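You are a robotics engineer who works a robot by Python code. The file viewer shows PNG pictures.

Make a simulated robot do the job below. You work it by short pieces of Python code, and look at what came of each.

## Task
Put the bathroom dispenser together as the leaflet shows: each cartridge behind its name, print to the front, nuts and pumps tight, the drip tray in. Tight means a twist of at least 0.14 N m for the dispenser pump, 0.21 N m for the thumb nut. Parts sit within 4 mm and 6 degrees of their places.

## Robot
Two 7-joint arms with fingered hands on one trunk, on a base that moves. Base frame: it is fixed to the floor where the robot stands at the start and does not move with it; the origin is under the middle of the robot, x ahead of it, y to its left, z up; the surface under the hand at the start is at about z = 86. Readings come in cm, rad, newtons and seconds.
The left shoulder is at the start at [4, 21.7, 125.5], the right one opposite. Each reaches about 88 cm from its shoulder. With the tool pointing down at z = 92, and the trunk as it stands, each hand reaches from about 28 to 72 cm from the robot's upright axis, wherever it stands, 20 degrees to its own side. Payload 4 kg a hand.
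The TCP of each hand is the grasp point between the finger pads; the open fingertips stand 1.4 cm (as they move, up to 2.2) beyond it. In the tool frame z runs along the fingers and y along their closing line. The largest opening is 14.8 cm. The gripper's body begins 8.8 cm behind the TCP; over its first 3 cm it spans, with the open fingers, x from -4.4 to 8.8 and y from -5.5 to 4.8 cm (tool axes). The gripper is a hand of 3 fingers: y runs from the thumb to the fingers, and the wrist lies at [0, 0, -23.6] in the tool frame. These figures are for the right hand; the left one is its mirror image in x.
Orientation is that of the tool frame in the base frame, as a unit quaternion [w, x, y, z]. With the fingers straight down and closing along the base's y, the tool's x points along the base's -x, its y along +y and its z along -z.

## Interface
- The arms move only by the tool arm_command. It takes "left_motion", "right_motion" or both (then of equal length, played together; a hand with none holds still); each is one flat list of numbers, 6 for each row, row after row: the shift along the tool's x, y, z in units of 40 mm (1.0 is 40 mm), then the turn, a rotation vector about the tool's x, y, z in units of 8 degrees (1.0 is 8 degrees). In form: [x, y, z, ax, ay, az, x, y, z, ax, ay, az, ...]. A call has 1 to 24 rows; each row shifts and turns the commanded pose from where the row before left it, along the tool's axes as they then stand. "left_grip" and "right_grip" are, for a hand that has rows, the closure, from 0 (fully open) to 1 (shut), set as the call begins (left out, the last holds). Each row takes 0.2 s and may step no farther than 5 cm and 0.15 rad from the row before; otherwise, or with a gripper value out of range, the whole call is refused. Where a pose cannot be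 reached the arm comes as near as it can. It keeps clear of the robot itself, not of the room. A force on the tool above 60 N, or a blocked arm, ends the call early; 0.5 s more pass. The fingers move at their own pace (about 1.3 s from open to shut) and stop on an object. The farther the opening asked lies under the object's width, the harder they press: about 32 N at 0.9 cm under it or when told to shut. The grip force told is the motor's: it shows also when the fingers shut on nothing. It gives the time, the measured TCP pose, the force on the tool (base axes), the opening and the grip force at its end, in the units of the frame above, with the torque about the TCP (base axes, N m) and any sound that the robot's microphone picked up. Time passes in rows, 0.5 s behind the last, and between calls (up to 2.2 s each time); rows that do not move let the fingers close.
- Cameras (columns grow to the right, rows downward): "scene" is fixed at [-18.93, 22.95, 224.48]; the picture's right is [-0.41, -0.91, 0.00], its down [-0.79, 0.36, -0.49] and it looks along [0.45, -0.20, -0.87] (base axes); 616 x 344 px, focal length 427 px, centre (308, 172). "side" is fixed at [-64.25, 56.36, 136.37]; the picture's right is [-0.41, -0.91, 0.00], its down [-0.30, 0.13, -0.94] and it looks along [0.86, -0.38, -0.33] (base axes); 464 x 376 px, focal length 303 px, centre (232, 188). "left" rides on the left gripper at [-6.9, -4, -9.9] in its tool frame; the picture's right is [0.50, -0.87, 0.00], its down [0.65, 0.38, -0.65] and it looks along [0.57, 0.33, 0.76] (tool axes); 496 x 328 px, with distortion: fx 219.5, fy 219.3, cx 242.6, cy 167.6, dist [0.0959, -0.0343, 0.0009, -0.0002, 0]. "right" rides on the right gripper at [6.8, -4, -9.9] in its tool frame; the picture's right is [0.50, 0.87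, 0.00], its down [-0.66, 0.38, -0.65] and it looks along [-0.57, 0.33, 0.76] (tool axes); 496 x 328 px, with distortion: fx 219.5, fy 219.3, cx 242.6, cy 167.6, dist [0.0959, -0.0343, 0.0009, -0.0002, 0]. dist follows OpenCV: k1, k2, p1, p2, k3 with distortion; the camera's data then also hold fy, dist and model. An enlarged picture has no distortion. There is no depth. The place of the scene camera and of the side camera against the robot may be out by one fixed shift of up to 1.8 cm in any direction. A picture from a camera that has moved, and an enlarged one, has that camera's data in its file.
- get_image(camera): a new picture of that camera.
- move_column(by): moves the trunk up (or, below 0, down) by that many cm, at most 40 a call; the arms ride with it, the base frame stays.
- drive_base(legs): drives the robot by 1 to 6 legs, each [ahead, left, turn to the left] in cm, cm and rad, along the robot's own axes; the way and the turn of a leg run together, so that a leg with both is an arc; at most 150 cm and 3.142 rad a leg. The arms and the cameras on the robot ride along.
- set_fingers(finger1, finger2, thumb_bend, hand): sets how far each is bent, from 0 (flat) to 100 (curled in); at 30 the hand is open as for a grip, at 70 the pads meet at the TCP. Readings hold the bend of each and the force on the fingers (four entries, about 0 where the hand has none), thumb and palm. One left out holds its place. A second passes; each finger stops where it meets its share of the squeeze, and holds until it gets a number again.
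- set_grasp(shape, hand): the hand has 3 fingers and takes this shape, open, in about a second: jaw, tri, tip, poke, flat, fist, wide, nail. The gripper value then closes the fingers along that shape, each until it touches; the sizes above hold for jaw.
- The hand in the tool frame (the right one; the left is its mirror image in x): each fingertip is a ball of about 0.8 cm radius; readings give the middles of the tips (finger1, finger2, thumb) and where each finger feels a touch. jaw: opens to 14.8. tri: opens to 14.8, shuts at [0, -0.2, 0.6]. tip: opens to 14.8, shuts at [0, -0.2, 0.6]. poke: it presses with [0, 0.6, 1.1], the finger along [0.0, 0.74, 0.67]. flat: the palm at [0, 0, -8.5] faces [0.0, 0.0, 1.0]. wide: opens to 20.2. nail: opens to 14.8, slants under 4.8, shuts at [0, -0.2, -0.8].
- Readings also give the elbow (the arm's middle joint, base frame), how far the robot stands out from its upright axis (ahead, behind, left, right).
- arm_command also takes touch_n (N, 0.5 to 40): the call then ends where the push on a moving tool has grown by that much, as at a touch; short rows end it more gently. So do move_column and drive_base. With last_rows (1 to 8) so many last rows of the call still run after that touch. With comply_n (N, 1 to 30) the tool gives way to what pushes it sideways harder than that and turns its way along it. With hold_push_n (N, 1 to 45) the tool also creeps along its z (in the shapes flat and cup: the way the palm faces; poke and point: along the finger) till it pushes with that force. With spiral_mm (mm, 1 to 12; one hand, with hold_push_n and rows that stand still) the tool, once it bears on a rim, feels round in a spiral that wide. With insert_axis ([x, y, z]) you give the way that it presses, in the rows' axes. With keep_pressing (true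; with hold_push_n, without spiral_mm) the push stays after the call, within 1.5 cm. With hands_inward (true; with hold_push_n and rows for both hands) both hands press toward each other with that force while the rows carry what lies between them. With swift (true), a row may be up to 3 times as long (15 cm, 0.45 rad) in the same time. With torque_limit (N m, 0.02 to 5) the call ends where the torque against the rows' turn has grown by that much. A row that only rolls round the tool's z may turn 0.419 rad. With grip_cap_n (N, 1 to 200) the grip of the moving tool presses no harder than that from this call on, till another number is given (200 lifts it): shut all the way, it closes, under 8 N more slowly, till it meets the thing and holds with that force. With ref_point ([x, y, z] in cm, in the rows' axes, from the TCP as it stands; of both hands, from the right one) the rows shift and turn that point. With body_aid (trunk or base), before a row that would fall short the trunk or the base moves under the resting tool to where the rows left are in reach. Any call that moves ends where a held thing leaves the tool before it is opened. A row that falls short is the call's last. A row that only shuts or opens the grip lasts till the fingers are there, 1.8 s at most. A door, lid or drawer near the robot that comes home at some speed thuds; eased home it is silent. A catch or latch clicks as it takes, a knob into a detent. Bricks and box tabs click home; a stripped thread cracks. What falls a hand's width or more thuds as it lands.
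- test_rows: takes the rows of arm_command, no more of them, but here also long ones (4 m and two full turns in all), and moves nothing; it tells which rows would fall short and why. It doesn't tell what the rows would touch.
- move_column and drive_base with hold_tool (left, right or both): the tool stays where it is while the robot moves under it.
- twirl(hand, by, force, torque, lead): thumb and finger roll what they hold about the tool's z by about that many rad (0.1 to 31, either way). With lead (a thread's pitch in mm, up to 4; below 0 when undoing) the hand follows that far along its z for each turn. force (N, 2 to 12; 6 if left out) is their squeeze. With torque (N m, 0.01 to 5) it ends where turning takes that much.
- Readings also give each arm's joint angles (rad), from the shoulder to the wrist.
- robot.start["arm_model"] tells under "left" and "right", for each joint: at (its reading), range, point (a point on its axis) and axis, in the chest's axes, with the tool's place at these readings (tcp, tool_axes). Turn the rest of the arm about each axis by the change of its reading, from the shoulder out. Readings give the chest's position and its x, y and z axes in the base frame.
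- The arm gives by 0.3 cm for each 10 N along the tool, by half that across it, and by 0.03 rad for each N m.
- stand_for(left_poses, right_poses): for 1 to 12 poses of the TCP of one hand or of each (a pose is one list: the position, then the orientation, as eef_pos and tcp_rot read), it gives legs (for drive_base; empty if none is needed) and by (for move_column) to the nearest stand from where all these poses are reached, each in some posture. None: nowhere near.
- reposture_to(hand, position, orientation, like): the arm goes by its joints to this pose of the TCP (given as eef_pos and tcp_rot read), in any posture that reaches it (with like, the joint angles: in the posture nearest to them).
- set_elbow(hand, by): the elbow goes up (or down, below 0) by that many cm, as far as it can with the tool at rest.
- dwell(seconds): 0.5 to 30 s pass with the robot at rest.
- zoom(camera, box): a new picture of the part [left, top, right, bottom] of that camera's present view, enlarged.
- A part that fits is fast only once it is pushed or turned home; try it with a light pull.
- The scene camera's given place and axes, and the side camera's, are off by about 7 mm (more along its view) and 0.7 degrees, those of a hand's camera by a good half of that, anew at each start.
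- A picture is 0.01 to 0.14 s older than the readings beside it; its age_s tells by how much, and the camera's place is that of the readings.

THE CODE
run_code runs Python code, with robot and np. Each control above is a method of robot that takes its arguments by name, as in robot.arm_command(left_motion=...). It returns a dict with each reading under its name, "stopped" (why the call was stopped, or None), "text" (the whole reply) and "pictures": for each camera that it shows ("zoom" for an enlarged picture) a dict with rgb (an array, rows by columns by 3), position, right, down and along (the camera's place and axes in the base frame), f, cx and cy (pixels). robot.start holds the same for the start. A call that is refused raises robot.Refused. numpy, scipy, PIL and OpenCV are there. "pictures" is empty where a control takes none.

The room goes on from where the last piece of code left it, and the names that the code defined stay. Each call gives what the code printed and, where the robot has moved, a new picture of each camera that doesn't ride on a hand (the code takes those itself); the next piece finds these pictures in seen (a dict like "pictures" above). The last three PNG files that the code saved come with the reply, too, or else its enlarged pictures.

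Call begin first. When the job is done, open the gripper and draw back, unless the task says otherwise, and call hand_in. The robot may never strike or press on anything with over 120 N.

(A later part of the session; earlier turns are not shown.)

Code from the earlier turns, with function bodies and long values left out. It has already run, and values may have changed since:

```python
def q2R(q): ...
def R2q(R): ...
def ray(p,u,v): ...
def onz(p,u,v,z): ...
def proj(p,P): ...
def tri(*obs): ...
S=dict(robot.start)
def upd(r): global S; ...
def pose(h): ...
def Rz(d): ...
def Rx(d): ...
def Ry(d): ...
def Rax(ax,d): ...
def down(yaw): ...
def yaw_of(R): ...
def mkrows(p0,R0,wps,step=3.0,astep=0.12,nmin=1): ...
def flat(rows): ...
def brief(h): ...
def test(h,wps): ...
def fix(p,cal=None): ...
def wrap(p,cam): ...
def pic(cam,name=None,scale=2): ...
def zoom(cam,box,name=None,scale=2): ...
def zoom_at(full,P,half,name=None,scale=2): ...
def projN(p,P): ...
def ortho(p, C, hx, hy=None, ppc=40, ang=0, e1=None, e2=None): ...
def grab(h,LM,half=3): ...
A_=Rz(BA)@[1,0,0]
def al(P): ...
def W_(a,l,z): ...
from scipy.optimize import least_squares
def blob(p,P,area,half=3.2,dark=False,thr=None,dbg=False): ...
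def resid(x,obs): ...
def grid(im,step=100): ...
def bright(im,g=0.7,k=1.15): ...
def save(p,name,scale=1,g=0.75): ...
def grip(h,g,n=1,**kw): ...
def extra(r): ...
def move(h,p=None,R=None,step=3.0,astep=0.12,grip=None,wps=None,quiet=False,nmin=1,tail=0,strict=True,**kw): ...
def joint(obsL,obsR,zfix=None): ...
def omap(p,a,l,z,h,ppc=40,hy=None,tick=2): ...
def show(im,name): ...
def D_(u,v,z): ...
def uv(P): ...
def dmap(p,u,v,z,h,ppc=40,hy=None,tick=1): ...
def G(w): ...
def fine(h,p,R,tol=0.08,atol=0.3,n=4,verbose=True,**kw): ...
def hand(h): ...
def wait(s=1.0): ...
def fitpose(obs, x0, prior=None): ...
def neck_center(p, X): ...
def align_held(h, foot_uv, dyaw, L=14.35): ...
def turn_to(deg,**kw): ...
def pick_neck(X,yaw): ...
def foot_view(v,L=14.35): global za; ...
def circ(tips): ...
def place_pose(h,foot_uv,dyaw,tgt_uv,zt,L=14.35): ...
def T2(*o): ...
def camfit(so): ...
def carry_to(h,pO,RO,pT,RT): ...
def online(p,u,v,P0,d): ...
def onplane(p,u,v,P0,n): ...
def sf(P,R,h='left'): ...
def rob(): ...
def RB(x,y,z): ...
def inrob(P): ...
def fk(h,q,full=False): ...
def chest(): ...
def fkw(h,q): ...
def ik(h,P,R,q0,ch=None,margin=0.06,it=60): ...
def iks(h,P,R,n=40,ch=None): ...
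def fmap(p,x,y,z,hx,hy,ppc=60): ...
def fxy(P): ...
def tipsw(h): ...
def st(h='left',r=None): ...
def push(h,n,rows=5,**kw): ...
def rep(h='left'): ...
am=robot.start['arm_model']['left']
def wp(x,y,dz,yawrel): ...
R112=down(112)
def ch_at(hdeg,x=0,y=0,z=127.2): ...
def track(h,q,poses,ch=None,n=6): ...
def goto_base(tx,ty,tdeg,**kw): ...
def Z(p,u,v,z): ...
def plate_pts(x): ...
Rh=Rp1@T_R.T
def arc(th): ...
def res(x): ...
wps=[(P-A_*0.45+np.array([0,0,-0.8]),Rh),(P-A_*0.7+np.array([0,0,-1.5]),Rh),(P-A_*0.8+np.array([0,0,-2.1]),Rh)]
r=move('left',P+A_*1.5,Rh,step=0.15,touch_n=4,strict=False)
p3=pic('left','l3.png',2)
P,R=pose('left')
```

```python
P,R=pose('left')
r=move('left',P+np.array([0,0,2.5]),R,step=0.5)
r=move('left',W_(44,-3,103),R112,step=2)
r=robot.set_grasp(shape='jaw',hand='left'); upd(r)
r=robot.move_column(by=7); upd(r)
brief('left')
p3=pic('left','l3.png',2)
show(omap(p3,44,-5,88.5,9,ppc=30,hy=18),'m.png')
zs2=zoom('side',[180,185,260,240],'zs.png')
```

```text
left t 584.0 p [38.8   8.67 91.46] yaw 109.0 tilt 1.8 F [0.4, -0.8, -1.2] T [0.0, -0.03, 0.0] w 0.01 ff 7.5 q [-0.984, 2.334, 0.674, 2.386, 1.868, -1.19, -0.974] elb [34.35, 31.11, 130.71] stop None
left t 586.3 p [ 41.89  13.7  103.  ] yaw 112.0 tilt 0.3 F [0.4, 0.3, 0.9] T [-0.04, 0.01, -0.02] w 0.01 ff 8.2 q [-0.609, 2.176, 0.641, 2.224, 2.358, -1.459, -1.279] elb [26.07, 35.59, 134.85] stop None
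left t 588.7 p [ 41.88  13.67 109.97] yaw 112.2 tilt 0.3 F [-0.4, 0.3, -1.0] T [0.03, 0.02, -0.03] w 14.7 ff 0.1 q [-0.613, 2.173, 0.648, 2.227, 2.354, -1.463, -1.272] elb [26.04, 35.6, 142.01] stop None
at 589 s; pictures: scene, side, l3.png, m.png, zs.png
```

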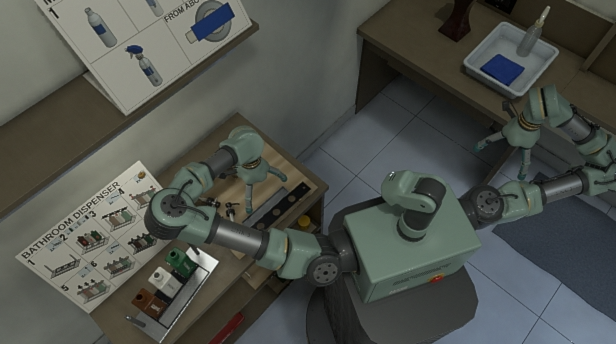

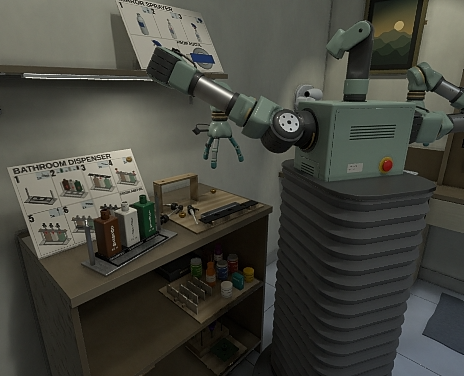

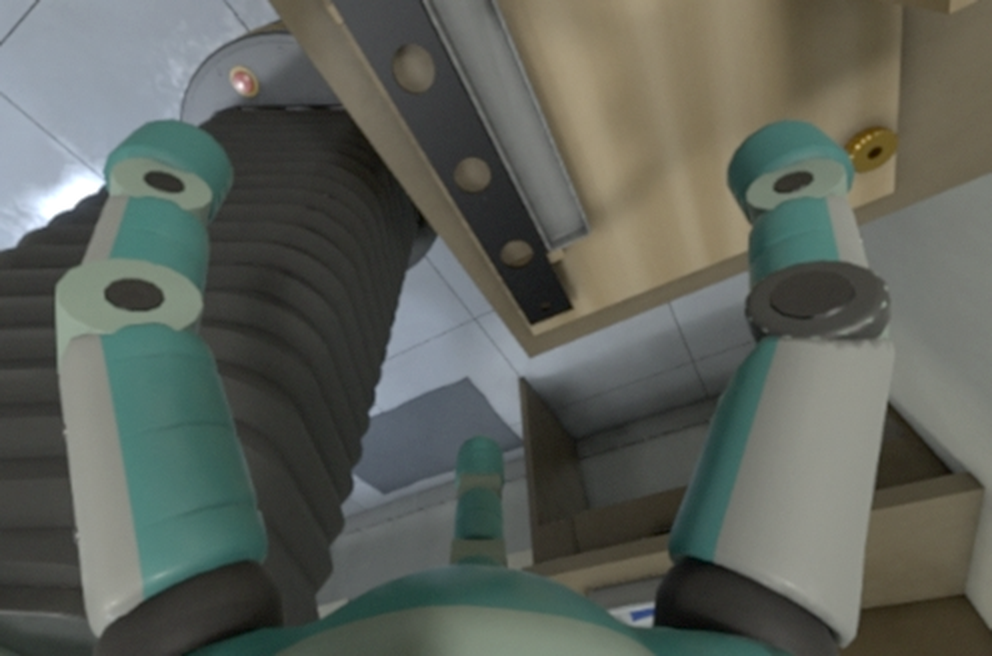

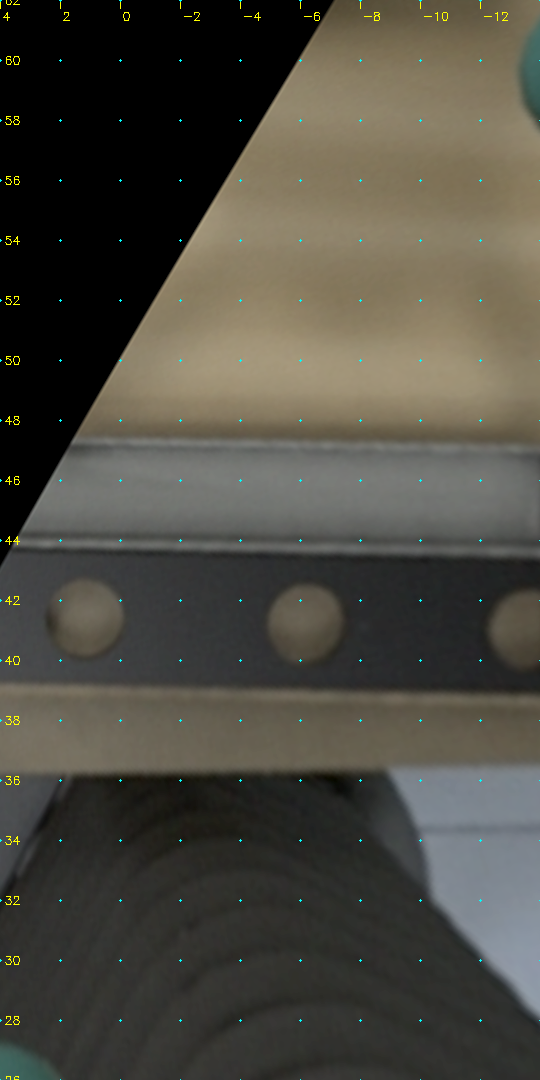

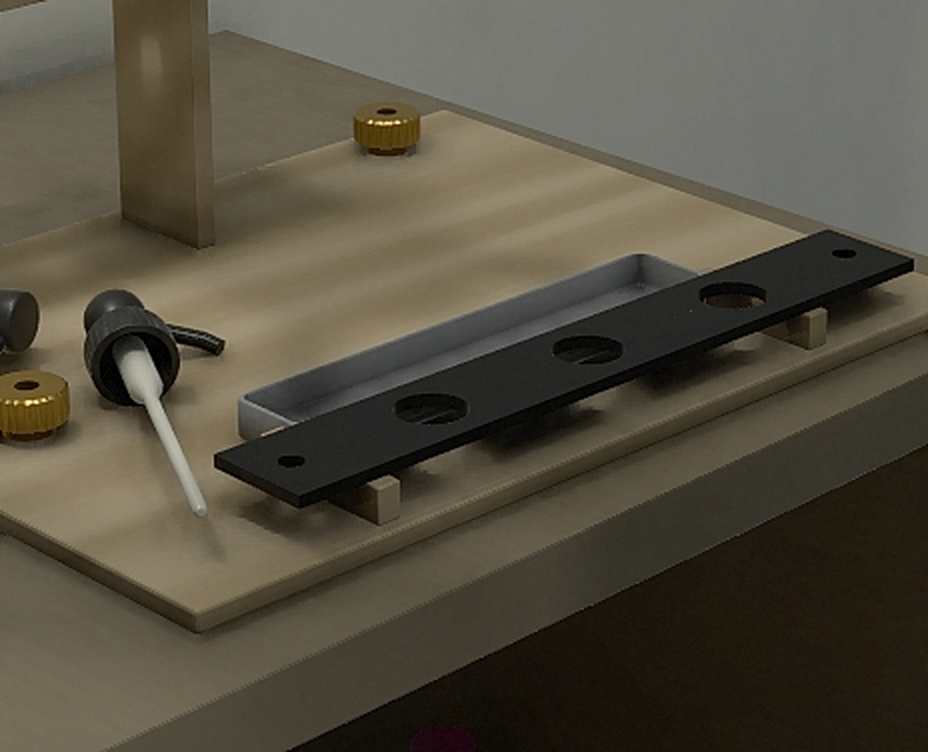

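```python
rng=np.array(am['range'])
def margin(q): return np.min(np.minimum(q-rng[:,0],rng[:,1]-q))
for nm,hdg,P,yaw in [('disp',30,D_(0,0,101),124),('disp hi',30,D_(0,0,116),124),('studL',30,D_(0,13.5,101),124),('studR',30,D_(0,-13.5,101),124),('plate',0,W_(41.3,-6.2,89),112),('nut1',15,W_(53,9.4,88.5),112),('nut1',0,W_(53,9.4,88.5),112)]:
    ch=ch_at(hdg,0,0,125.5)
    sol=[np.array(q) for q in iks('left',P,down(yaw),n=60,ch=ch)]
    sol=[q for q in sol if q[5]>0]
    print(nm,hdg)
    for br in (0,1):
        ss=sorted([q for q in sol if (q[1]>1.57)==br],key=lambda q:-margin(q))
        for q in ss[:2]: print('   ',br,np.round(q,2),round(margin(q),2))
```

```text
Traceback (most recent call last):
  File "code112", line 5, in <module>
    sol=[np.array(q) for q in iks('left',P,down(yaw),n=60,ch=ch)]
                              ~~~^^^^^^^^^^^^^^^^^^^^^^^^^^^^^^^
  File "code78", line 36, in iks
    q,ok=ik(h,P,R,rng.uniform(rg[:,0],rg[:,1]),ch)
                  ^^^^^^^^^^^
AttributeError: 'numpy.ndarray' object has no attribute 'uniform'
at 589 s; pictures: none, as the robot has not moved
```

```python
JR=np.array(am['range']); rng=np.random.default_rng(0)
def margin(q): return np.min(np.minimum(q-JR[:,0],JR[:,1]-q))
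for nm,hdg,P,yaw in [('disp',30,D_(0,0,101),124),('disp hi',30,D_(0,0,116),124),('studL',30,D_(0,13.5,101),124),('studR',30,D_(0,-13.5,101),124),('plate',0,W_(41.3,-6.2,89),112),('nut1',15,W_(53,9.4,88.5),112),('nut1',0,W_(53,9.4,88.5),112)]:
    ch=ch_at(hdg,0,0,125.5)
    sol=[np.array(q) for q in iks('left',P,down(yaw),n=60,ch=ch)]
    sol=[q for q in sol if q[5]>0]
    print(nm,hdg)
    for br in (0,1):
        ss=sorted([q for q in sol if (q[1]>1.57)==br],key=lambda q:-margin(q))
        for q in ss[:2]: print('   ',br,np.round(q,2),round(margin(q),2))
```

```text
disp 30
    0 [ 1.73  0.81 -1.86  1.65 -1.97  1.66  0.38] 0.7
    0 [ 1.51  0.83 -1.51  1.65 -2.23  1.93  0.26] 0.63
    1 [-1.09  2.48  0.73  1.65 -1.52  1.23  0.45] 0.06
    1 [-1.07  2.51  0.67  1.65 -1.46  1.18  0.45] 0.06
disp hi 30
    0 [ 1.93  0.79 -1.7   1.55 -2.04  2.1   0.12] 0.76
    0 [ 1.87  0.79 -1.59  1.55 -2.13  2.19  0.08] 0.67
    1 [-0.98  2.41  1.04  1.55 -1.69  1.79  0.2 ] 0.15
    1 [-0.83  2.51  0.76  1.55 -1.43  1.57  0.2 ] 0.06
studL 30
    0 [ 1.58  1.05 -1.62  1.52 -2.15  1.85 -0.05] 0.71
    0 [ 1.5   1.04 -1.5   1.52 -2.23  1.92 -0.08] 0.64
    1 [-0.96  2.35  0.43  1.52 -1.34  1.15  0.06] 0.19
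    1 [-0.94  2.39  0.36  1.52 -1.25  1.1   0.05] 0.17
studR 30
    0 [ 1.68  0.52 -1.78  1.6  -2.    1.7   0.61] 0.79
    0 [ 1.55  0.54 -1.58  1.6  -2.19  1.88  0.53] 0.68
plate 0
    0 [ 1.51  0.47 -1.95  1.98 -2.21  1.45  1.53] 0.53
    0 [ 1.36  0.51 -1.74  1.98 -2.36  1.67  1.4 ] 0.5
nut1 15
    0 [ 1.46  0.53 -1.85  1.58 -2.09  1.47  0.78] 0.72
    0 [ 1.48  0.52 -1.87  1.58 -2.08  1.45  0.79] 0.7
nut1 0
    0 [ 1.42  0.9  -1.81  1.83 -2.19  1.49  0.92] 0.67
    0 [ 1.64  0.84 -2.13  1.83 -2.01  1.25  1.03] 0.43
at 589 s; pictures: none, as the robot has not moved
```

```python
hd=np.degrees(S['robot x, y, heading'][2])
r=move('left',RB(30,40,114),down(hd+125),step=3)
r=goto_base(0,0,30)
hd=np.degrees(S['robot x, y, heading'][2])
Pt=RB(16,52,114); Rt=down(hd+130)
r=move('left',Pt,Rt,step=3)
print(al(Pt))
Pt2=RB(24,46,114); Rt2=down(hd+100)
sol=[np.array(q) for q in iks('left',Pt2,Rt2,n=80)]
sol=sorted([q for q in sol if q[5]>0 and q[1]<1.5],key=lambda q:-margin(q))
for q in sol[:6]: print(np.round(q,2),round(margin(q),2))
print(al(Pt2))
```

```text
left t 590.2 p [ 36.4   23.44 114.08] yaw 118.9 tilt 0.3 F [0.0, -0.2, -0.6] T [-0.02, -0.02, -0.01] w 14.7 ff 0.1 q [-0.065, 1.864, 0.337, 2.246, 2.59, -1.932, -1.168] elb [15.72, 42.63, 135.99] stop None
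[] None [0.05, -0.12, 0.533]
left t 595.6 p [-12.75  52.87 114.01] yaw 160.3 tilt 0.4 F [-0.3, -0.7, -0.4] T [0.0, 0.0, 0.0] w 14.7 ff 0.0 q [1.182, 2.149, -0.923, 2.208, 2.644, -2.089, -1.583] elb [-37.42, 40.33, 133.33] stop None
[  8.103  53.669 114.   ]
[ 1.97 -0.08  1.43  2.24  0.61  1.75 -2.53] 0.27
[ 2.43 -0.05  1.85  2.24  0.6   1.11 -1.97] 0.27
[ 2.68  0.06  2.07  2.24  0.37  0.83 -1.54] 0.27
[ 1.78 -0.04  1.27  2.24  0.51  2.06 -2.77] 0.23
[ 1.73 -0.02  1.22  2.24  0.47  2.16 -2.85] 0.15
[ 2.83  0.15  2.2   2.24  0.09  0.72 -1.18] 0.13
[ 16.905  48.924 114.   ]
at 596 s; pictures: scene, side
```

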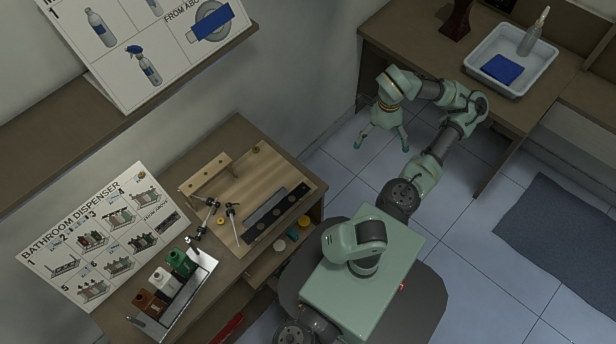

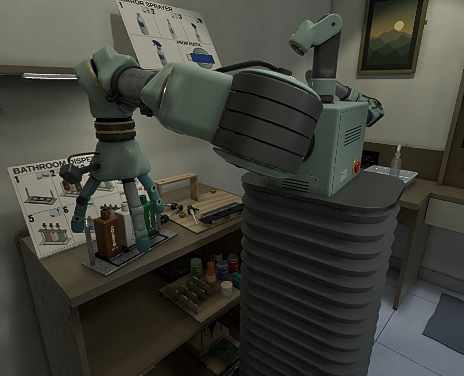

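```python
b=W_(-5,0,0)
r=goto_base(b[0],b[1],50)
hd=np.degrees(S['robot x, y, heading'][2])
Pt2=RB(42,22,118); Rt2=down(hd+94)
sol=[np.array(q) for q in iks('left',Pt2,Rt2,n=80)]
sol=sorted([q for q in sol if q[5]>0 and q[1]<1.5],key=lambda q:-margin(q))
for q in sol[:4]: print(np.round(q,2),round(margin(q),2))
print(al(Pt2),al(pose('left')[0]),al(pose('right')[0]),al(np.array(S['right_elbow'])))
q0=np.array(S['left_joint angles']); q1=sol[0]
for t in np.linspace(0,1,9):
    P_,R_,pts=fkw('left',q0+(q1-q0)*t); print(round(t,2),np.round(al(P_),0),np.round(al(pts[3]),0),np.round(al(pts[5]),0))
```

```text
[] None [-4.57, -1.81, 0.877]
[ 2.27  0.76 -1.99  1.94 -1.64  1.81  0.55] 0.58
[ 1.92  0.81 -1.5   1.94 -2.01  2.23  0.45] 0.58
[ 2.36  0.73 -2.12  1.94 -1.55  1.7   0.56] 0.45
[ 2.38  0.72 -2.16  1.94 -1.52  1.67  0.55] 0.41
[ 21.67   39.292 118.   ] [-15.879  53.515 114.16 ] [ 32.063 -27.633 117.32 ] [ 24.278 -50.265 126.44 ]
0.0 [-16.  53. 114.] [-41.  41. 133.] [-16.  53. 138.]
0.12 [ -5.  62. 114.] [-38.  46. 129.] [-13.  55. 135.]
0.25 [  8.  67. 119.] [-34.  50. 127.] [ -8.  56. 133.]
0.38 [ 20.  65. 129.] [-29.  53. 126.] [ -2.  56. 132.]
0.5 [ 27.  54. 138.] [-23.  56. 126.] [  4.  55. 133.]
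0.62 [ 29.  39. 138.] [-17.  57. 129.] [ 10.  52. 135.]
0.75 [ 27.  29. 130.] [-12.  56. 132.] [ 15.  48. 137.]
0.88 [ 24.  30. 121.] [ -7.  55. 137.] [ 19.  44. 139.]
1.0 [ 22.  39. 118.] [ -3.  52. 142.] [ 22.  39. 142.]
at 598 s; pictures: scene, side
```

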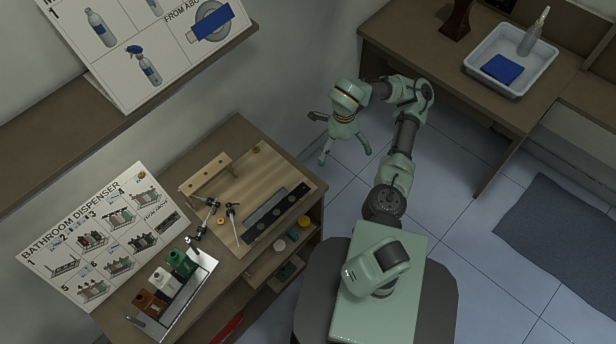

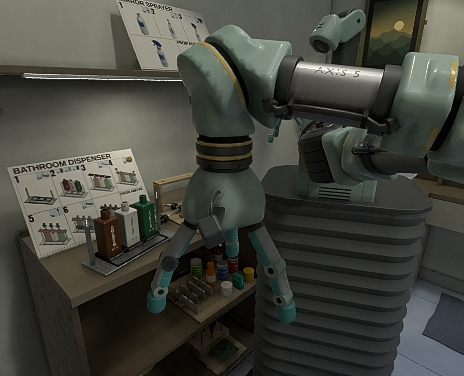

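```python
like=[2.0,0.8,-1.6,1.94,-1.93,2.14,0.47]
try:
    r=robot.reposture_to(hand='left',position=[float(x) for x in Pt2],orientation=[float(x) for x in R2q(Rt2)],like=like); upd(r); print(extra(r),r['stopped']); brief('left')
except robot.Refused as e: print('refused',e)
```

```text
[] None
left t 605.9 p [  5.4   44.45 118.03] yaw 144.3 tilt 0.2 F [-1.0, 1.0, 0.7] T [0.02, -0.01, -0.02] w 14.7 ff 0.2 q [2.009, 0.812, -1.602, 1.963, -1.915, 2.129, 0.513] elb [-21.97, 49.31, 136.55] stop None
at 606 s; pictures: scene, side
```

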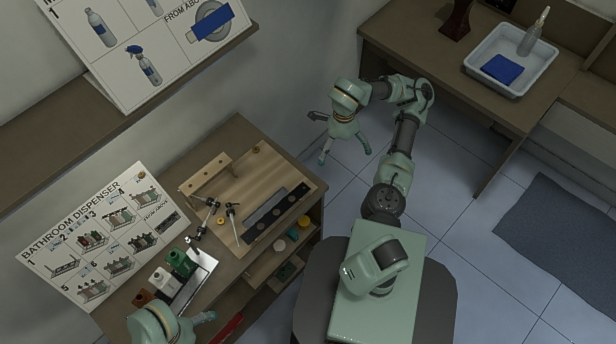

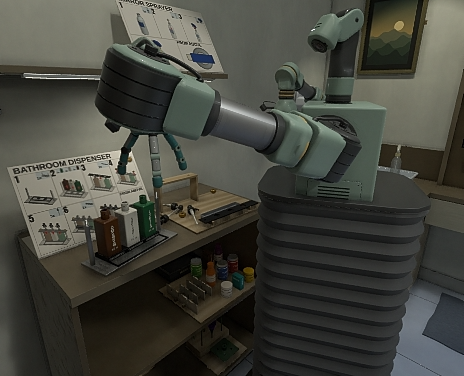

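```python
qc=np.array(S['left_joint angles'])
def best(P,Rr,ch,n=40):
    sol=[np.array(q) for q in iks('left',P,Rr,n=n,ch=ch)]
    sol=sorted([q for q in sol if q[5]>0 and q[1]<1.6 and q[2]<0],key=lambda q:-margin(q))
    return (np.round(sol[0],2),round(margin(sol[0]),2)) if sol else None
for hdg in (10,15,20):
    ch=ch_at(hdg,0,0,125.5)
    print(hdg,best(W_(41.3,-6.2,89),down(112),ch),best(D_(0,0,101),down(124),ch),best(D_(0,13.5,101),down(124),ch))
r=goto_base(0,0,15)
brief('left')
```

```text
10 (array([ 1.49,  0.28, -1.91,  1.83, -2.17,  1.48,  1.38]), np.float64(0.66)) (array([ 0.77,  1.27, -0.62,  1.94, -2.53,  2.27,  0.14]), np.float64(0.33)) None
15 (array([ 1.54,  0.16, -1.96,  1.76, -2.08,  1.4 ,  1.35]), np.float64(0.56)) (array([ 1.82,  1.22, -1.93,  1.87, -2.05,  1.71,  0.45]), np.float64(0.63)) (array([ 1.51,  1.47, -1.54,  1.71, -2.17,  1.87, -0.01]), np.float64(0.69))
20 (array([ 1.18,  0.12, -1.49,  1.68, -2.62,  2.  ,  0.9 ]), np.float64(0.24)) (array([ 1.68,  1.09, -1.77,  1.81, -2.09,  1.77,  0.4 ]), np.float64(0.71)) (array([ 0.83,  1.21, -0.61,  1.66, -2.65,  2.33, -0.32]), np.float64(0.21))
[] None [-0.42, -0.32, 0.25]
left t 608.8 p [ 35.02  31.9  118.  ] yaw 108.8 tilt 0.3 F [0.8, -0.2, 0.1] T [0.01, -0.01, 0.02] w 14.7 ff 0.1 q [2.009, 0.813, -1.604, 1.965, -1.916, 2.129, 0.513] elb [15.76, 51.89, 136.29] stop None
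at 609 s; pictures: scene, side
```

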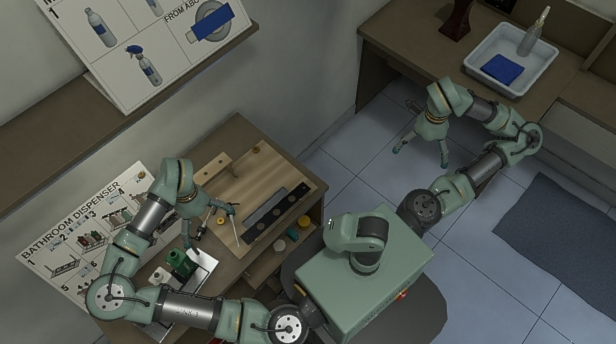

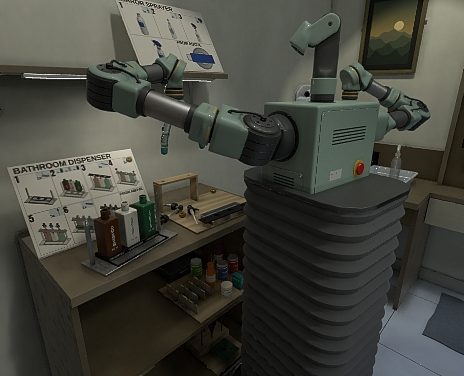

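```python
Pth=W_(45.4-8.2,-5.0,88.8)
print(test('left',[(W_(42,-3,104),R112),(Pth+[0,0,5],R112),(Pth,R112)])['text'])
r=move('left',wps=[(W_(42,-3,106),R112),(Pth+[0,0,4],R112)],step=3)
fine('left',Pth+[0,0,3],R112)
print([np.round(al(t),2) for t in tipsw('left')])
p3=pic('left','l3.png',2)
show(omap(p3,44,-5,88.35,14,ppc=30,hy=9),'m.png')
zs2=zoom('side',[180,185,260,240],'zs.png')
```

```text
every row is in reach
left fingertips at the last pose, as now bent (base frame): [[30.1, 14.2, 88.2], [35.2, 1.1, 88.2], [44.0, 12.3, 88.2]]
left t 611.9 p [36.16  9.27 92.63] yaw 111.8 tilt 0.2 F [0.3, 0.8, 0.3] T [-0.01, -0.03, 0.03] w 14.7 ff 0.1 q [1.428, 0.25, -1.7, 1.997, -2.323, 1.778, 1.335] elb [30.98, 36.56, 119.61] stop None
fine 3 err [0.186 0.041 0.07 ] ang 0.40 F [-0.4, 0.2, 0.1]
[array([33.37,  2.03, 91.23]), array([ 33.29, -12.17,  91.3 ]), array([45.56, -5.05, 91.28])]
at 615 s; pictures: scene, side, l3.png, m.png, zs.png
```

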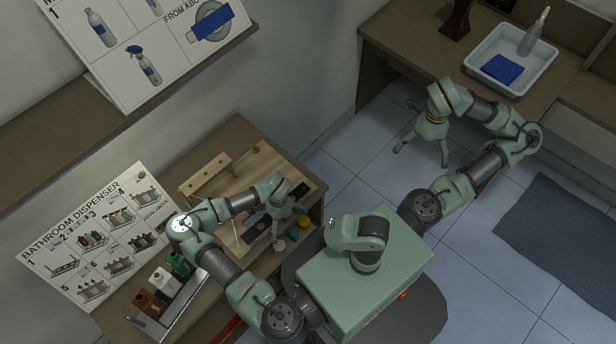

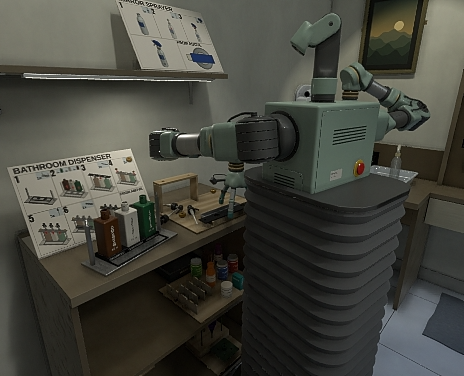

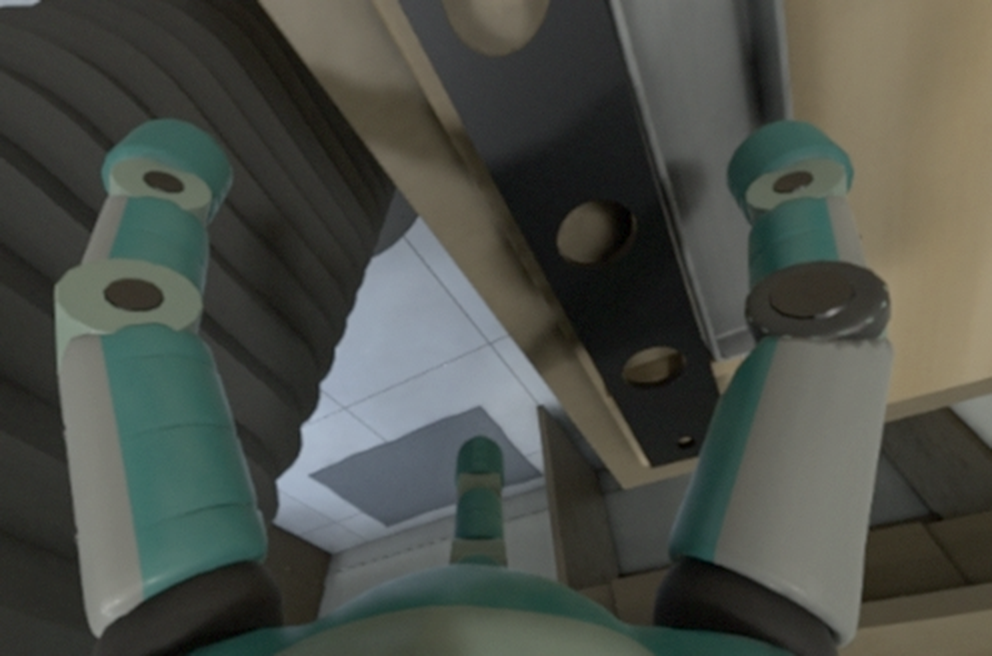

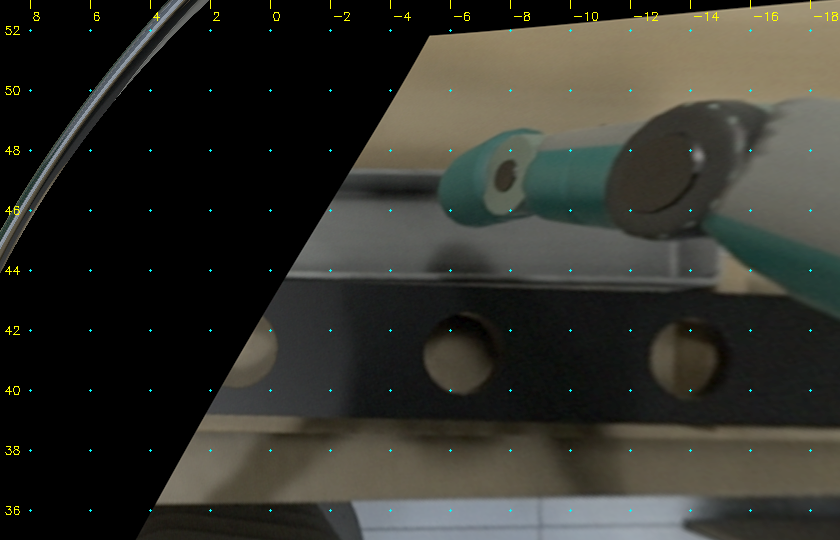

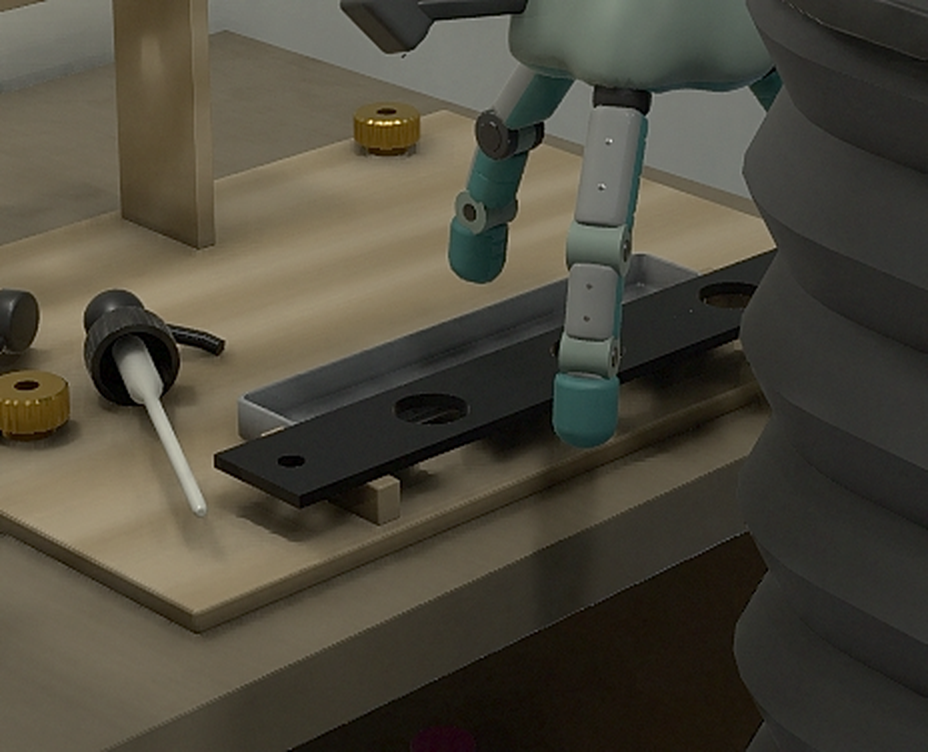

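```python
r=move('left',Pth,R112,step=0.4,touch_n=2.5,strict=False)
print([np.round(al(t),2) for t in tipsw('left')])
assert r['stopped'] is None
r=move('left',Pth+A_*3.4,R112,step=0.3,touch_n=3,strict=False)
print([np.round(al(t),2) for t in tipsw('left')])
P,R=pose('left')
r=move('left',wps=[(P-A_*0.6,R112),(P-A_*0.6+[0,0,3.5],R112)],step=0.6)
p3=pic('left','l3.png',2)
zs2=zoom('side',[180,185,260,240],'zs.png')
```

```text
left t 617.6 p [36.28  9.18 88.71] yaw 112.2 tilt 0.2 F [0.3, -1.2, 0.0] T [-0.02, 0.01, 0.01] w 14.7 ff 0.0 q [1.356, 0.239, -1.745, 1.948, -2.384, 1.728, 1.346] elb [30.89, 36.75, 116.96] stop None
[array([33.  ,  1.95, 88.07]), array([ 33.04, -12.25,  88.15]), array([45.25, -5.03, 88.11])]
left t 620.6 p [39.57 10.71 88.93] yaw 112.3 tilt 0.5 F [0.2, -0.8, 0.7] T [-0.01, -0.01, 0.01] w 14.74 ff 0.0 q [1.377, 0.25, -1.735, 1.833, -2.325, 1.703, 1.229] elb [30.6, 36.64, 117.6] stop None
[array([36.6 ,  2.13, 88.38]), array([ 36.67, -12.07,  88.36]), array([48.87, -4.82, 88.25])]
left t 622.5 p [39.13 10.42 92.36] yaw 111.6 tilt 0.5 F [-0.3, -0.3, 0.0] T [0.0, -0.01, -0.02] w 14.74 ff 0.0 q [1.44, 0.251, -1.707, 1.895, -2.295, 1.752, 1.244] elb [31.32, 36.71, 119.99] stop None
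at 623 s; pictures: scene, side, l3.png, zs.png
```

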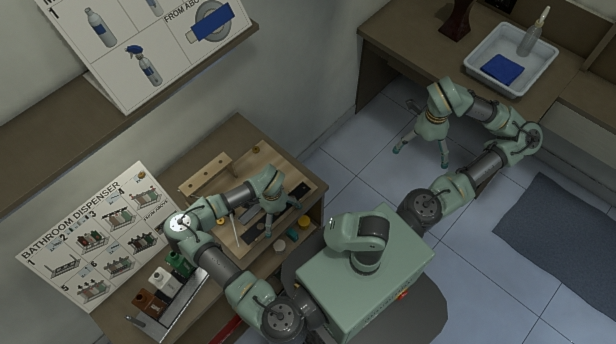

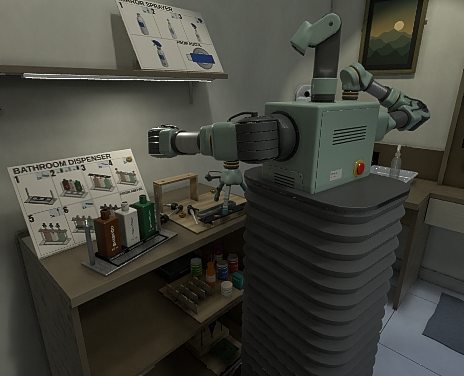

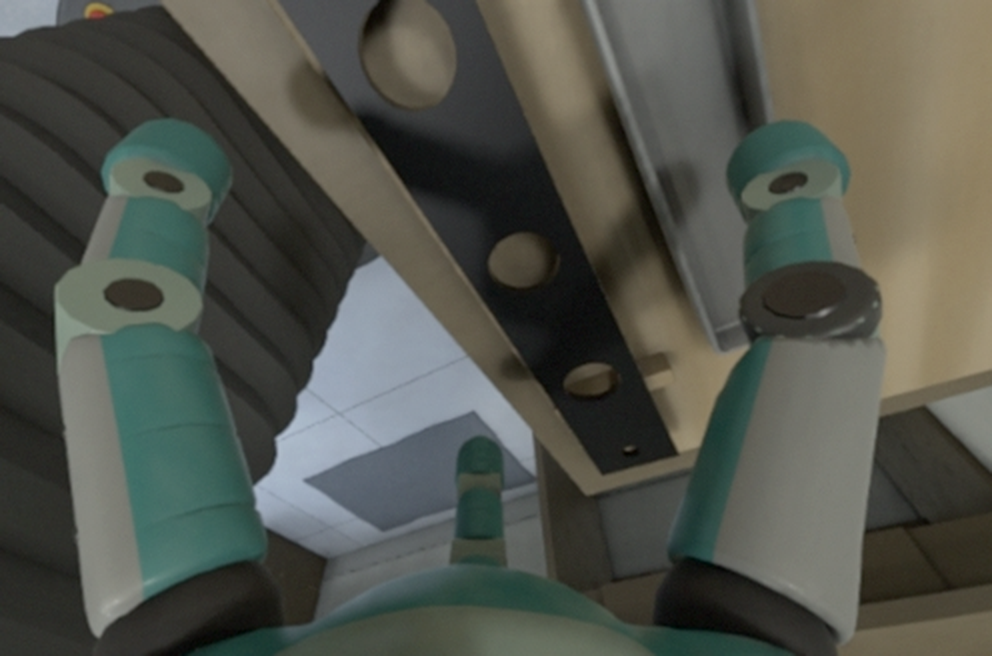

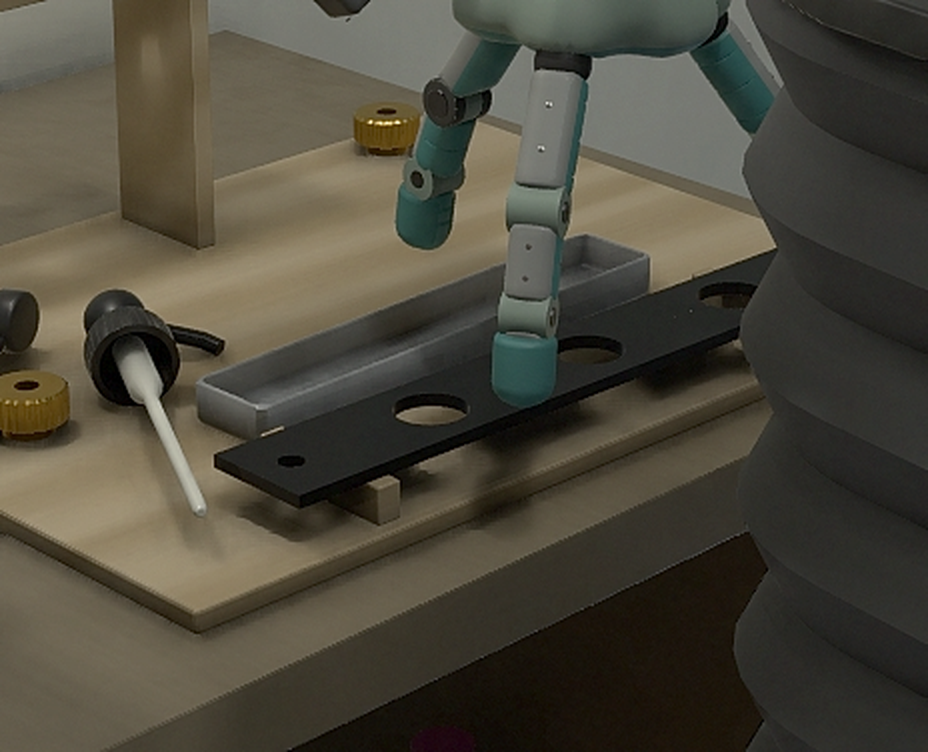

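```python
obs=[(zs2,(215,455),(15,-2.185,0.2)),(zs2,(300,497),(15,2.185,0.2)),(zs2,(300,507),(15,2.185,-0.2)),(zs2,(291,461),(13.5,0,0.2)),(zs2,(431,409),(7.4,0,0.2)),(p3,(630,450),(-13.5,0,0.2)),(p3,(604,474),(-15,2.185,0.2)),(p3,(678,455),(-15,-2.185,0.2)),(p3,(592,380),(-7.4,0,0.2)),(p3,(524,260),(0,0,0.2)),(p3,(408,53),(7.4,0,0.2))]
def res(x):
    f=plate_pts(np.r_[x,0,0]); o=[]
    for p,uv_,X in obs:
        w=1.0 if p is zs2 else 1.0
        o+=list((np.array(proj(p,f(*X))).ravel()[:2]-np.array(uv_)/2)*w)
    return np.array(o)
s=least_squares(res,np.r_[W_(41,-6,88.3),112]); print(al(s.x[:3]),s.x[3:],np.round(s.fun,1))
PC=s.x[:3].copy(); PY=s.x[3]
Rg=down(PY); ty=Rg[:,1]
r=move('left',PC+ty*0.585+np.array([0,0,4.0]),Rg,step=1.5)
r=robot.set_fingers(finger1=50,finger2=50,thumb_bend=50,hand='left'); upd(r)
wait(0.5)
print(S['left_fingertips'],S['left_bend'])
```

```text
[41.265 -6.328 88.291] [110.779] [-0.7  0.1 -1.1 -0.4 -0.9  0.2 -0.1  0.5 -0.8  0.2  0.8 -0.6 -0.7 -0.5  0.9 -1.5 -0.2  0.4 -0.4  1.4 -0.6  2.4]
left t 623.3 p [39.83  9.18 92.26] yaw 111.2 tilt 0.2 F [-0.1, 0.0, 0.2] T [-0.01, -0.01, 0.03] w 14.74 ff 0.1 q [1.438, 0.222, -1.702, 1.843, -2.278, 1.747, 1.216] elb [31.5, 36.0, 119.98] stop None
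[[-5.19, 2.96, 1.03], [5.46, 3.2, 0.99], [-0.05, -6.66, 0.82]] [41.0, 39.0, 35.0]
at 625 s; pictures: scene, side
```

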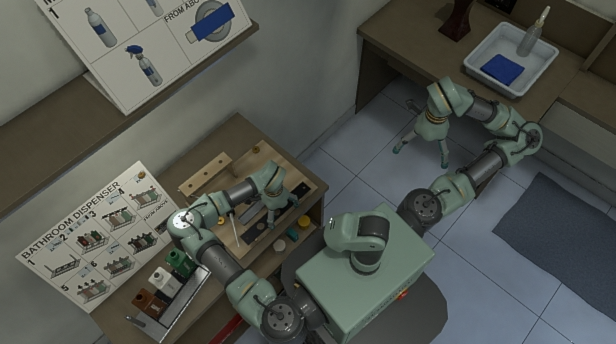

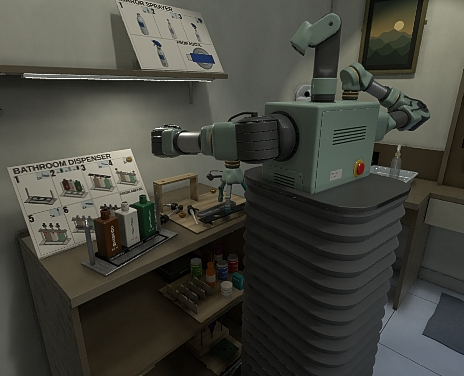

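```python
wait(1); print(S['left_fingertips'],S['left_bend'],S['left_finger forces'])
r=robot.arm_command(left_motion=[0.0]*6,grip_cap_n=30); upd(r); print(S['left_fingertips'],S['left_bend'])
r=robot.set_fingers(finger1=50,finger2=50,thumb_bend=50,hand='left'); upd(r)
print(S['left_fingertips'],S['left_bend'])
wait(1)
print(S['left_fingertips'],S['left_bend'],S['left_finger forces'])
```

```text
[[-4.98, 2.77, 1.0], [5.02, 2.87, 0.94], [-0.05, -5.79, 0.89]] [43.0, 42.0, 44.0] [0.0, 0.1, 0.1, 0.0, 0.0, 0.1]
[[-3.97, 2.23, 0.57], [4.05, 2.3, 0.65], [-0.06, -4.49, 0.56]] [50.0, 49.0, 50.0]
[[-3.87, 2.23, 0.63], [3.96, 2.27, 0.56], [-0.06, -4.49, 0.56]] [50.0, 50.0, 50.0]
[[-3.87, 2.23, 0.63], [3.96, 2.27, 0.56], [-0.06, -4.49, 0.56]] [50.0, 50.0, 50.0] [0.0, 0.0, 0.0, 0.0, 0.0, 0.0]
at 629 s; pictures: scene, side
```

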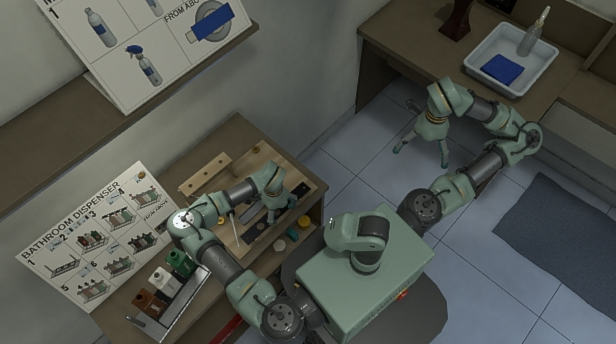

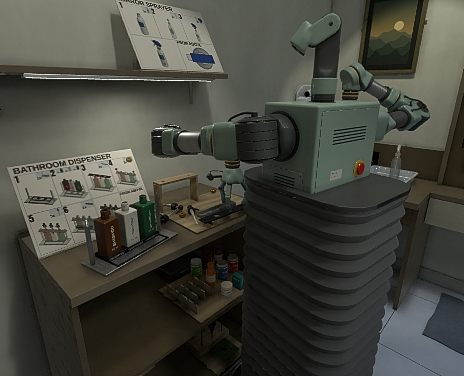

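```python
Pg=PC+ty*1.12; Pg[2]=89.06
fine('left',Pg+[0,0,1.6],Rg)
r=move('left',Pg,Rg,step=0.25,touch_n=2.5,strict=False)
assert r['stopped'] is None
fine('left',Pg,Rg,tol=0.06)
Pg2=PC+ty*0.55; Pg2[2]=89.06
r=move('left',Pg2,Rg,step=0.1,touch_n=3,strict=False)
fine('left',Pg2,Rg,tol=0.06)
print([np.round(al(t),2) for t in tipsw('left')]); wait(0.5); rep()
p3=pic('left','l3.png',2)
zs2=zoom('side',[195,195,250,235],'zs.png')
```

```text
fine 3 err [ 0.206 -0.044  0.12 ] ang 0.27 F [-0.7, -0.1, -0.4]
left t 633.5 p [39.42  9.25 89.09] yaw 110.8 tilt 0.4 F [-0.5, 0.4, 0.2] T [-0.01, 0.0, 0.0] w 6.33 ff 0.0 q [1.381, 0.216, -1.742, 1.829, -2.332, 1.705, 1.232] elb [31.15, 35.75, 117.71] stop None
fine 3 err [ 0.066  0.136 -0.04 ] ang 0.34 F [0.3, 0.1, -0.2]
left t 637.7 p [40.07  9.25 89.06] yaw 110.6 tilt 0.4 F [-0.1, 0.0, 0.4] T [-0.04, -0.01, -0.02] w 6.32 ff 0.8 q [1.384, 0.209, -1.738, 1.803, -2.321, 1.702, 1.213] elb [31.5, 35.35, 117.68] stop None
fine 3 err [-0.077  0.034  0.11 ] ang 0.30 F [-0.4, -0.3, 0.8]
[array([38.49, -2.26, 88.63]), array([ 38.31, -10.05,  88.58]), array([45.15, -6.31, 88.61])]
t 641.0 P [40.05, 9.43, 89.16] F [-0.11, 0.26, 0.13] T [-0.03, 0.03, -0.02] w 6.32 ff [0.3, 0.0, 0.1, 0.0, 0.1, 0.1] tips [[-3.94, 2.27, 0.53], [3.85, 2.25, 0.6], [-0.06, -4.49, 0.56]] touch [[-3.82, 1.57, 0.61], None, None]
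at 641 s; pictures: scene, side, l3.png, zs.png
```

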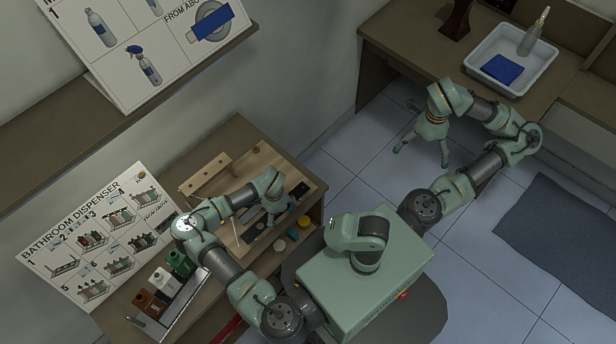

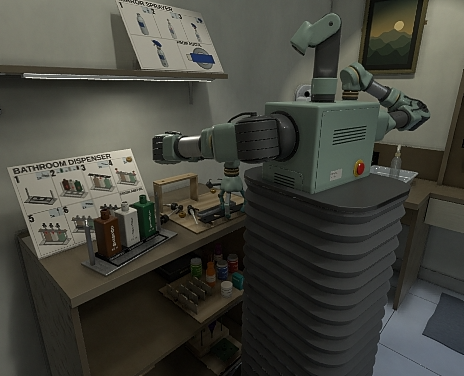

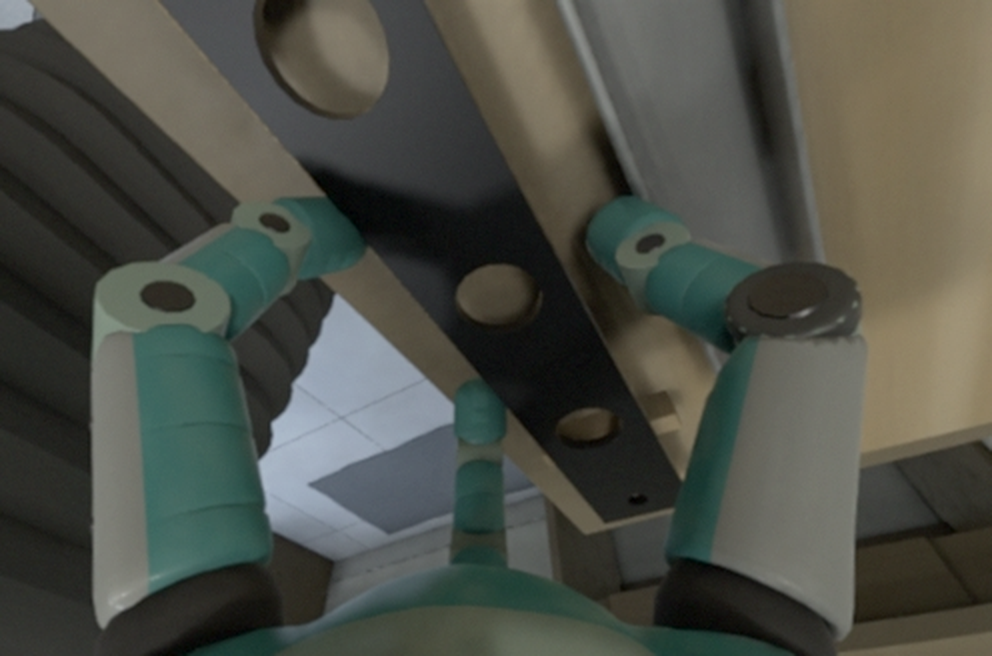

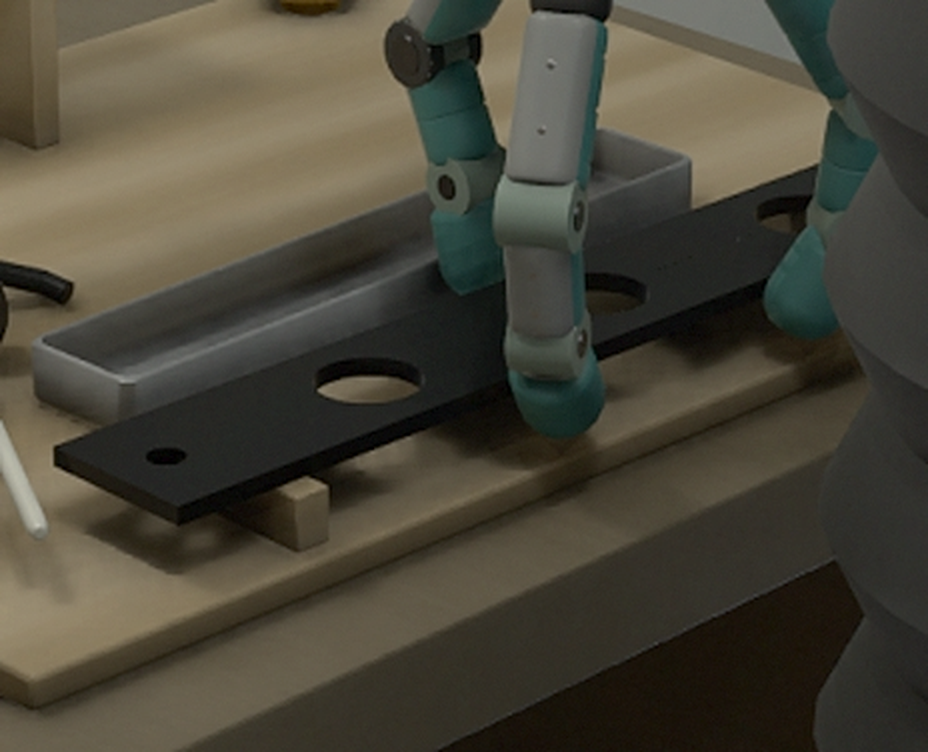

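```python
def nudge(h,d,**kw):
    P,R=pose(h); v=R.T@np.array(d)/4.0
    r=robot.arm_command(**{h+'_motion':[float(v[0]),float(v[1]),float(v[2]),0,0,0]+[0.0]*6},**kw); upd(r); return r
for i in range(5):
    z=np.mean([t[2] for t in tipsw('left')]); print('tips z',np.round([t[2] for t in tipsw('left')],2),al(pose('left')[0]))
    if abs(z-88.45)<0.05: break
    nudge('left',[0,0,88.45-z])
rep()
```

```text
tips z [88.62 88.57 88.6 ] [40.666 -6.26  89.16 ]
tips z [88.36 88.31 88.34] [40.741 -6.236 88.9  ]
tips z [88.34 88.29 88.32] [40.741 -6.236 88.88 ]
tips z [88.53 88.48 88.51] [40.648 -6.198 89.07 ]
tips z [88.49 88.48 88.51] [40.685 -6.213 89.07 ]
t 643.0 P [40.05, 9.48, 89.07] F [-0.11, 0.26, 0.13] T [0.0, 0.0, -0.02] w 6.3 ff [0.0, 0.0, 0.0, 0.0, 0.0, 0.1] tips [[-3.84, 2.23, 0.57], [3.85, 2.25, 0.6], [-0.06, -4.49, 0.56]] touch [[-3.82, 1.57, 0.61], None, None]
at 643 s; pictures: scene, side
```

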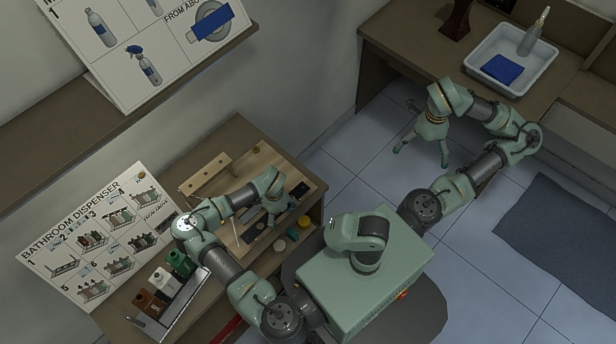

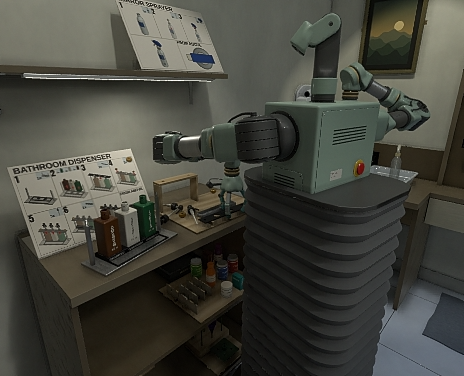

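```python
def thumb(b):
    r=robot.set_fingers(thumb_bend=b,hand='left'); upd(r)
    print(b,'bend',S['left_bend'],'ff',S['left_finger forces'],'tips',S['left_fingertips'],'touch',r.get('left_touch'),'F',S['left_force'],'z',S['left_eef_pos'][2])
for b in (54,56,57.5,59):
    thumb(b)
p3=pic('left','l3.png',2)
zs2=zoom('side',[195,195,250,235],'zs.png')
```

```text
54 bend [50.0, 50.0, 54.0] ff [0.0, 0.1, 0.1, 0.1, 0.0, 0.0] tips [[-3.84, 2.23, 0.57], [3.85, 2.25, 0.6], [0.05, -3.83, 0.65]] touch None F [-0.3, 0.5, -0.4] z 89.05
56 bend [50.0, 51.0, 54.0] ff [1.9, 2.0, 0.0, 0.0, 3.8, 0.0] tips [[-3.96, 2.09, 0.6], [3.86, 2.1, 0.62], [0.0, -3.67, 0.49]] touch [[-3.84, 1.47, 0.71], [3.89, 1.41, 0.46], [-0.07, -3.0, 0.53]] F [0.0, 0.4, 0.1] z 88.95
57.5 bend [50.0, 50.0, 56.0] ff [3.0, 3.2, 0.1, 0.0, 6.3, 0.0] tips [[-3.89, 2.36, 0.56], [3.88, 2.29, 0.46], [0.01, -3.24, 0.51]] touch [[-3.91, 1.78, 0.46], [3.92, 1.78, 0.57], [0.03, -2.67, 0.53]] F [0.1, -0.1, -0.1] z 88.94
59 bend [49.0, 49.0, 60.0] ff [7.0, 6.8, 0.1, 0.1, 14.5, 0.0] tips [[-3.9, 2.42, 0.59], [3.86, 2.57, 0.55], [0.04, -2.97, 0.75]] touch [[-3.91, 1.87, 0.61], [3.81, 1.98, 0.66], [-0.06, -2.41, 0.72]] F [0.8, -0.3, 1.3] z 88.99
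at 647 s; pictures: scene, side, l3.png, zs.png
```

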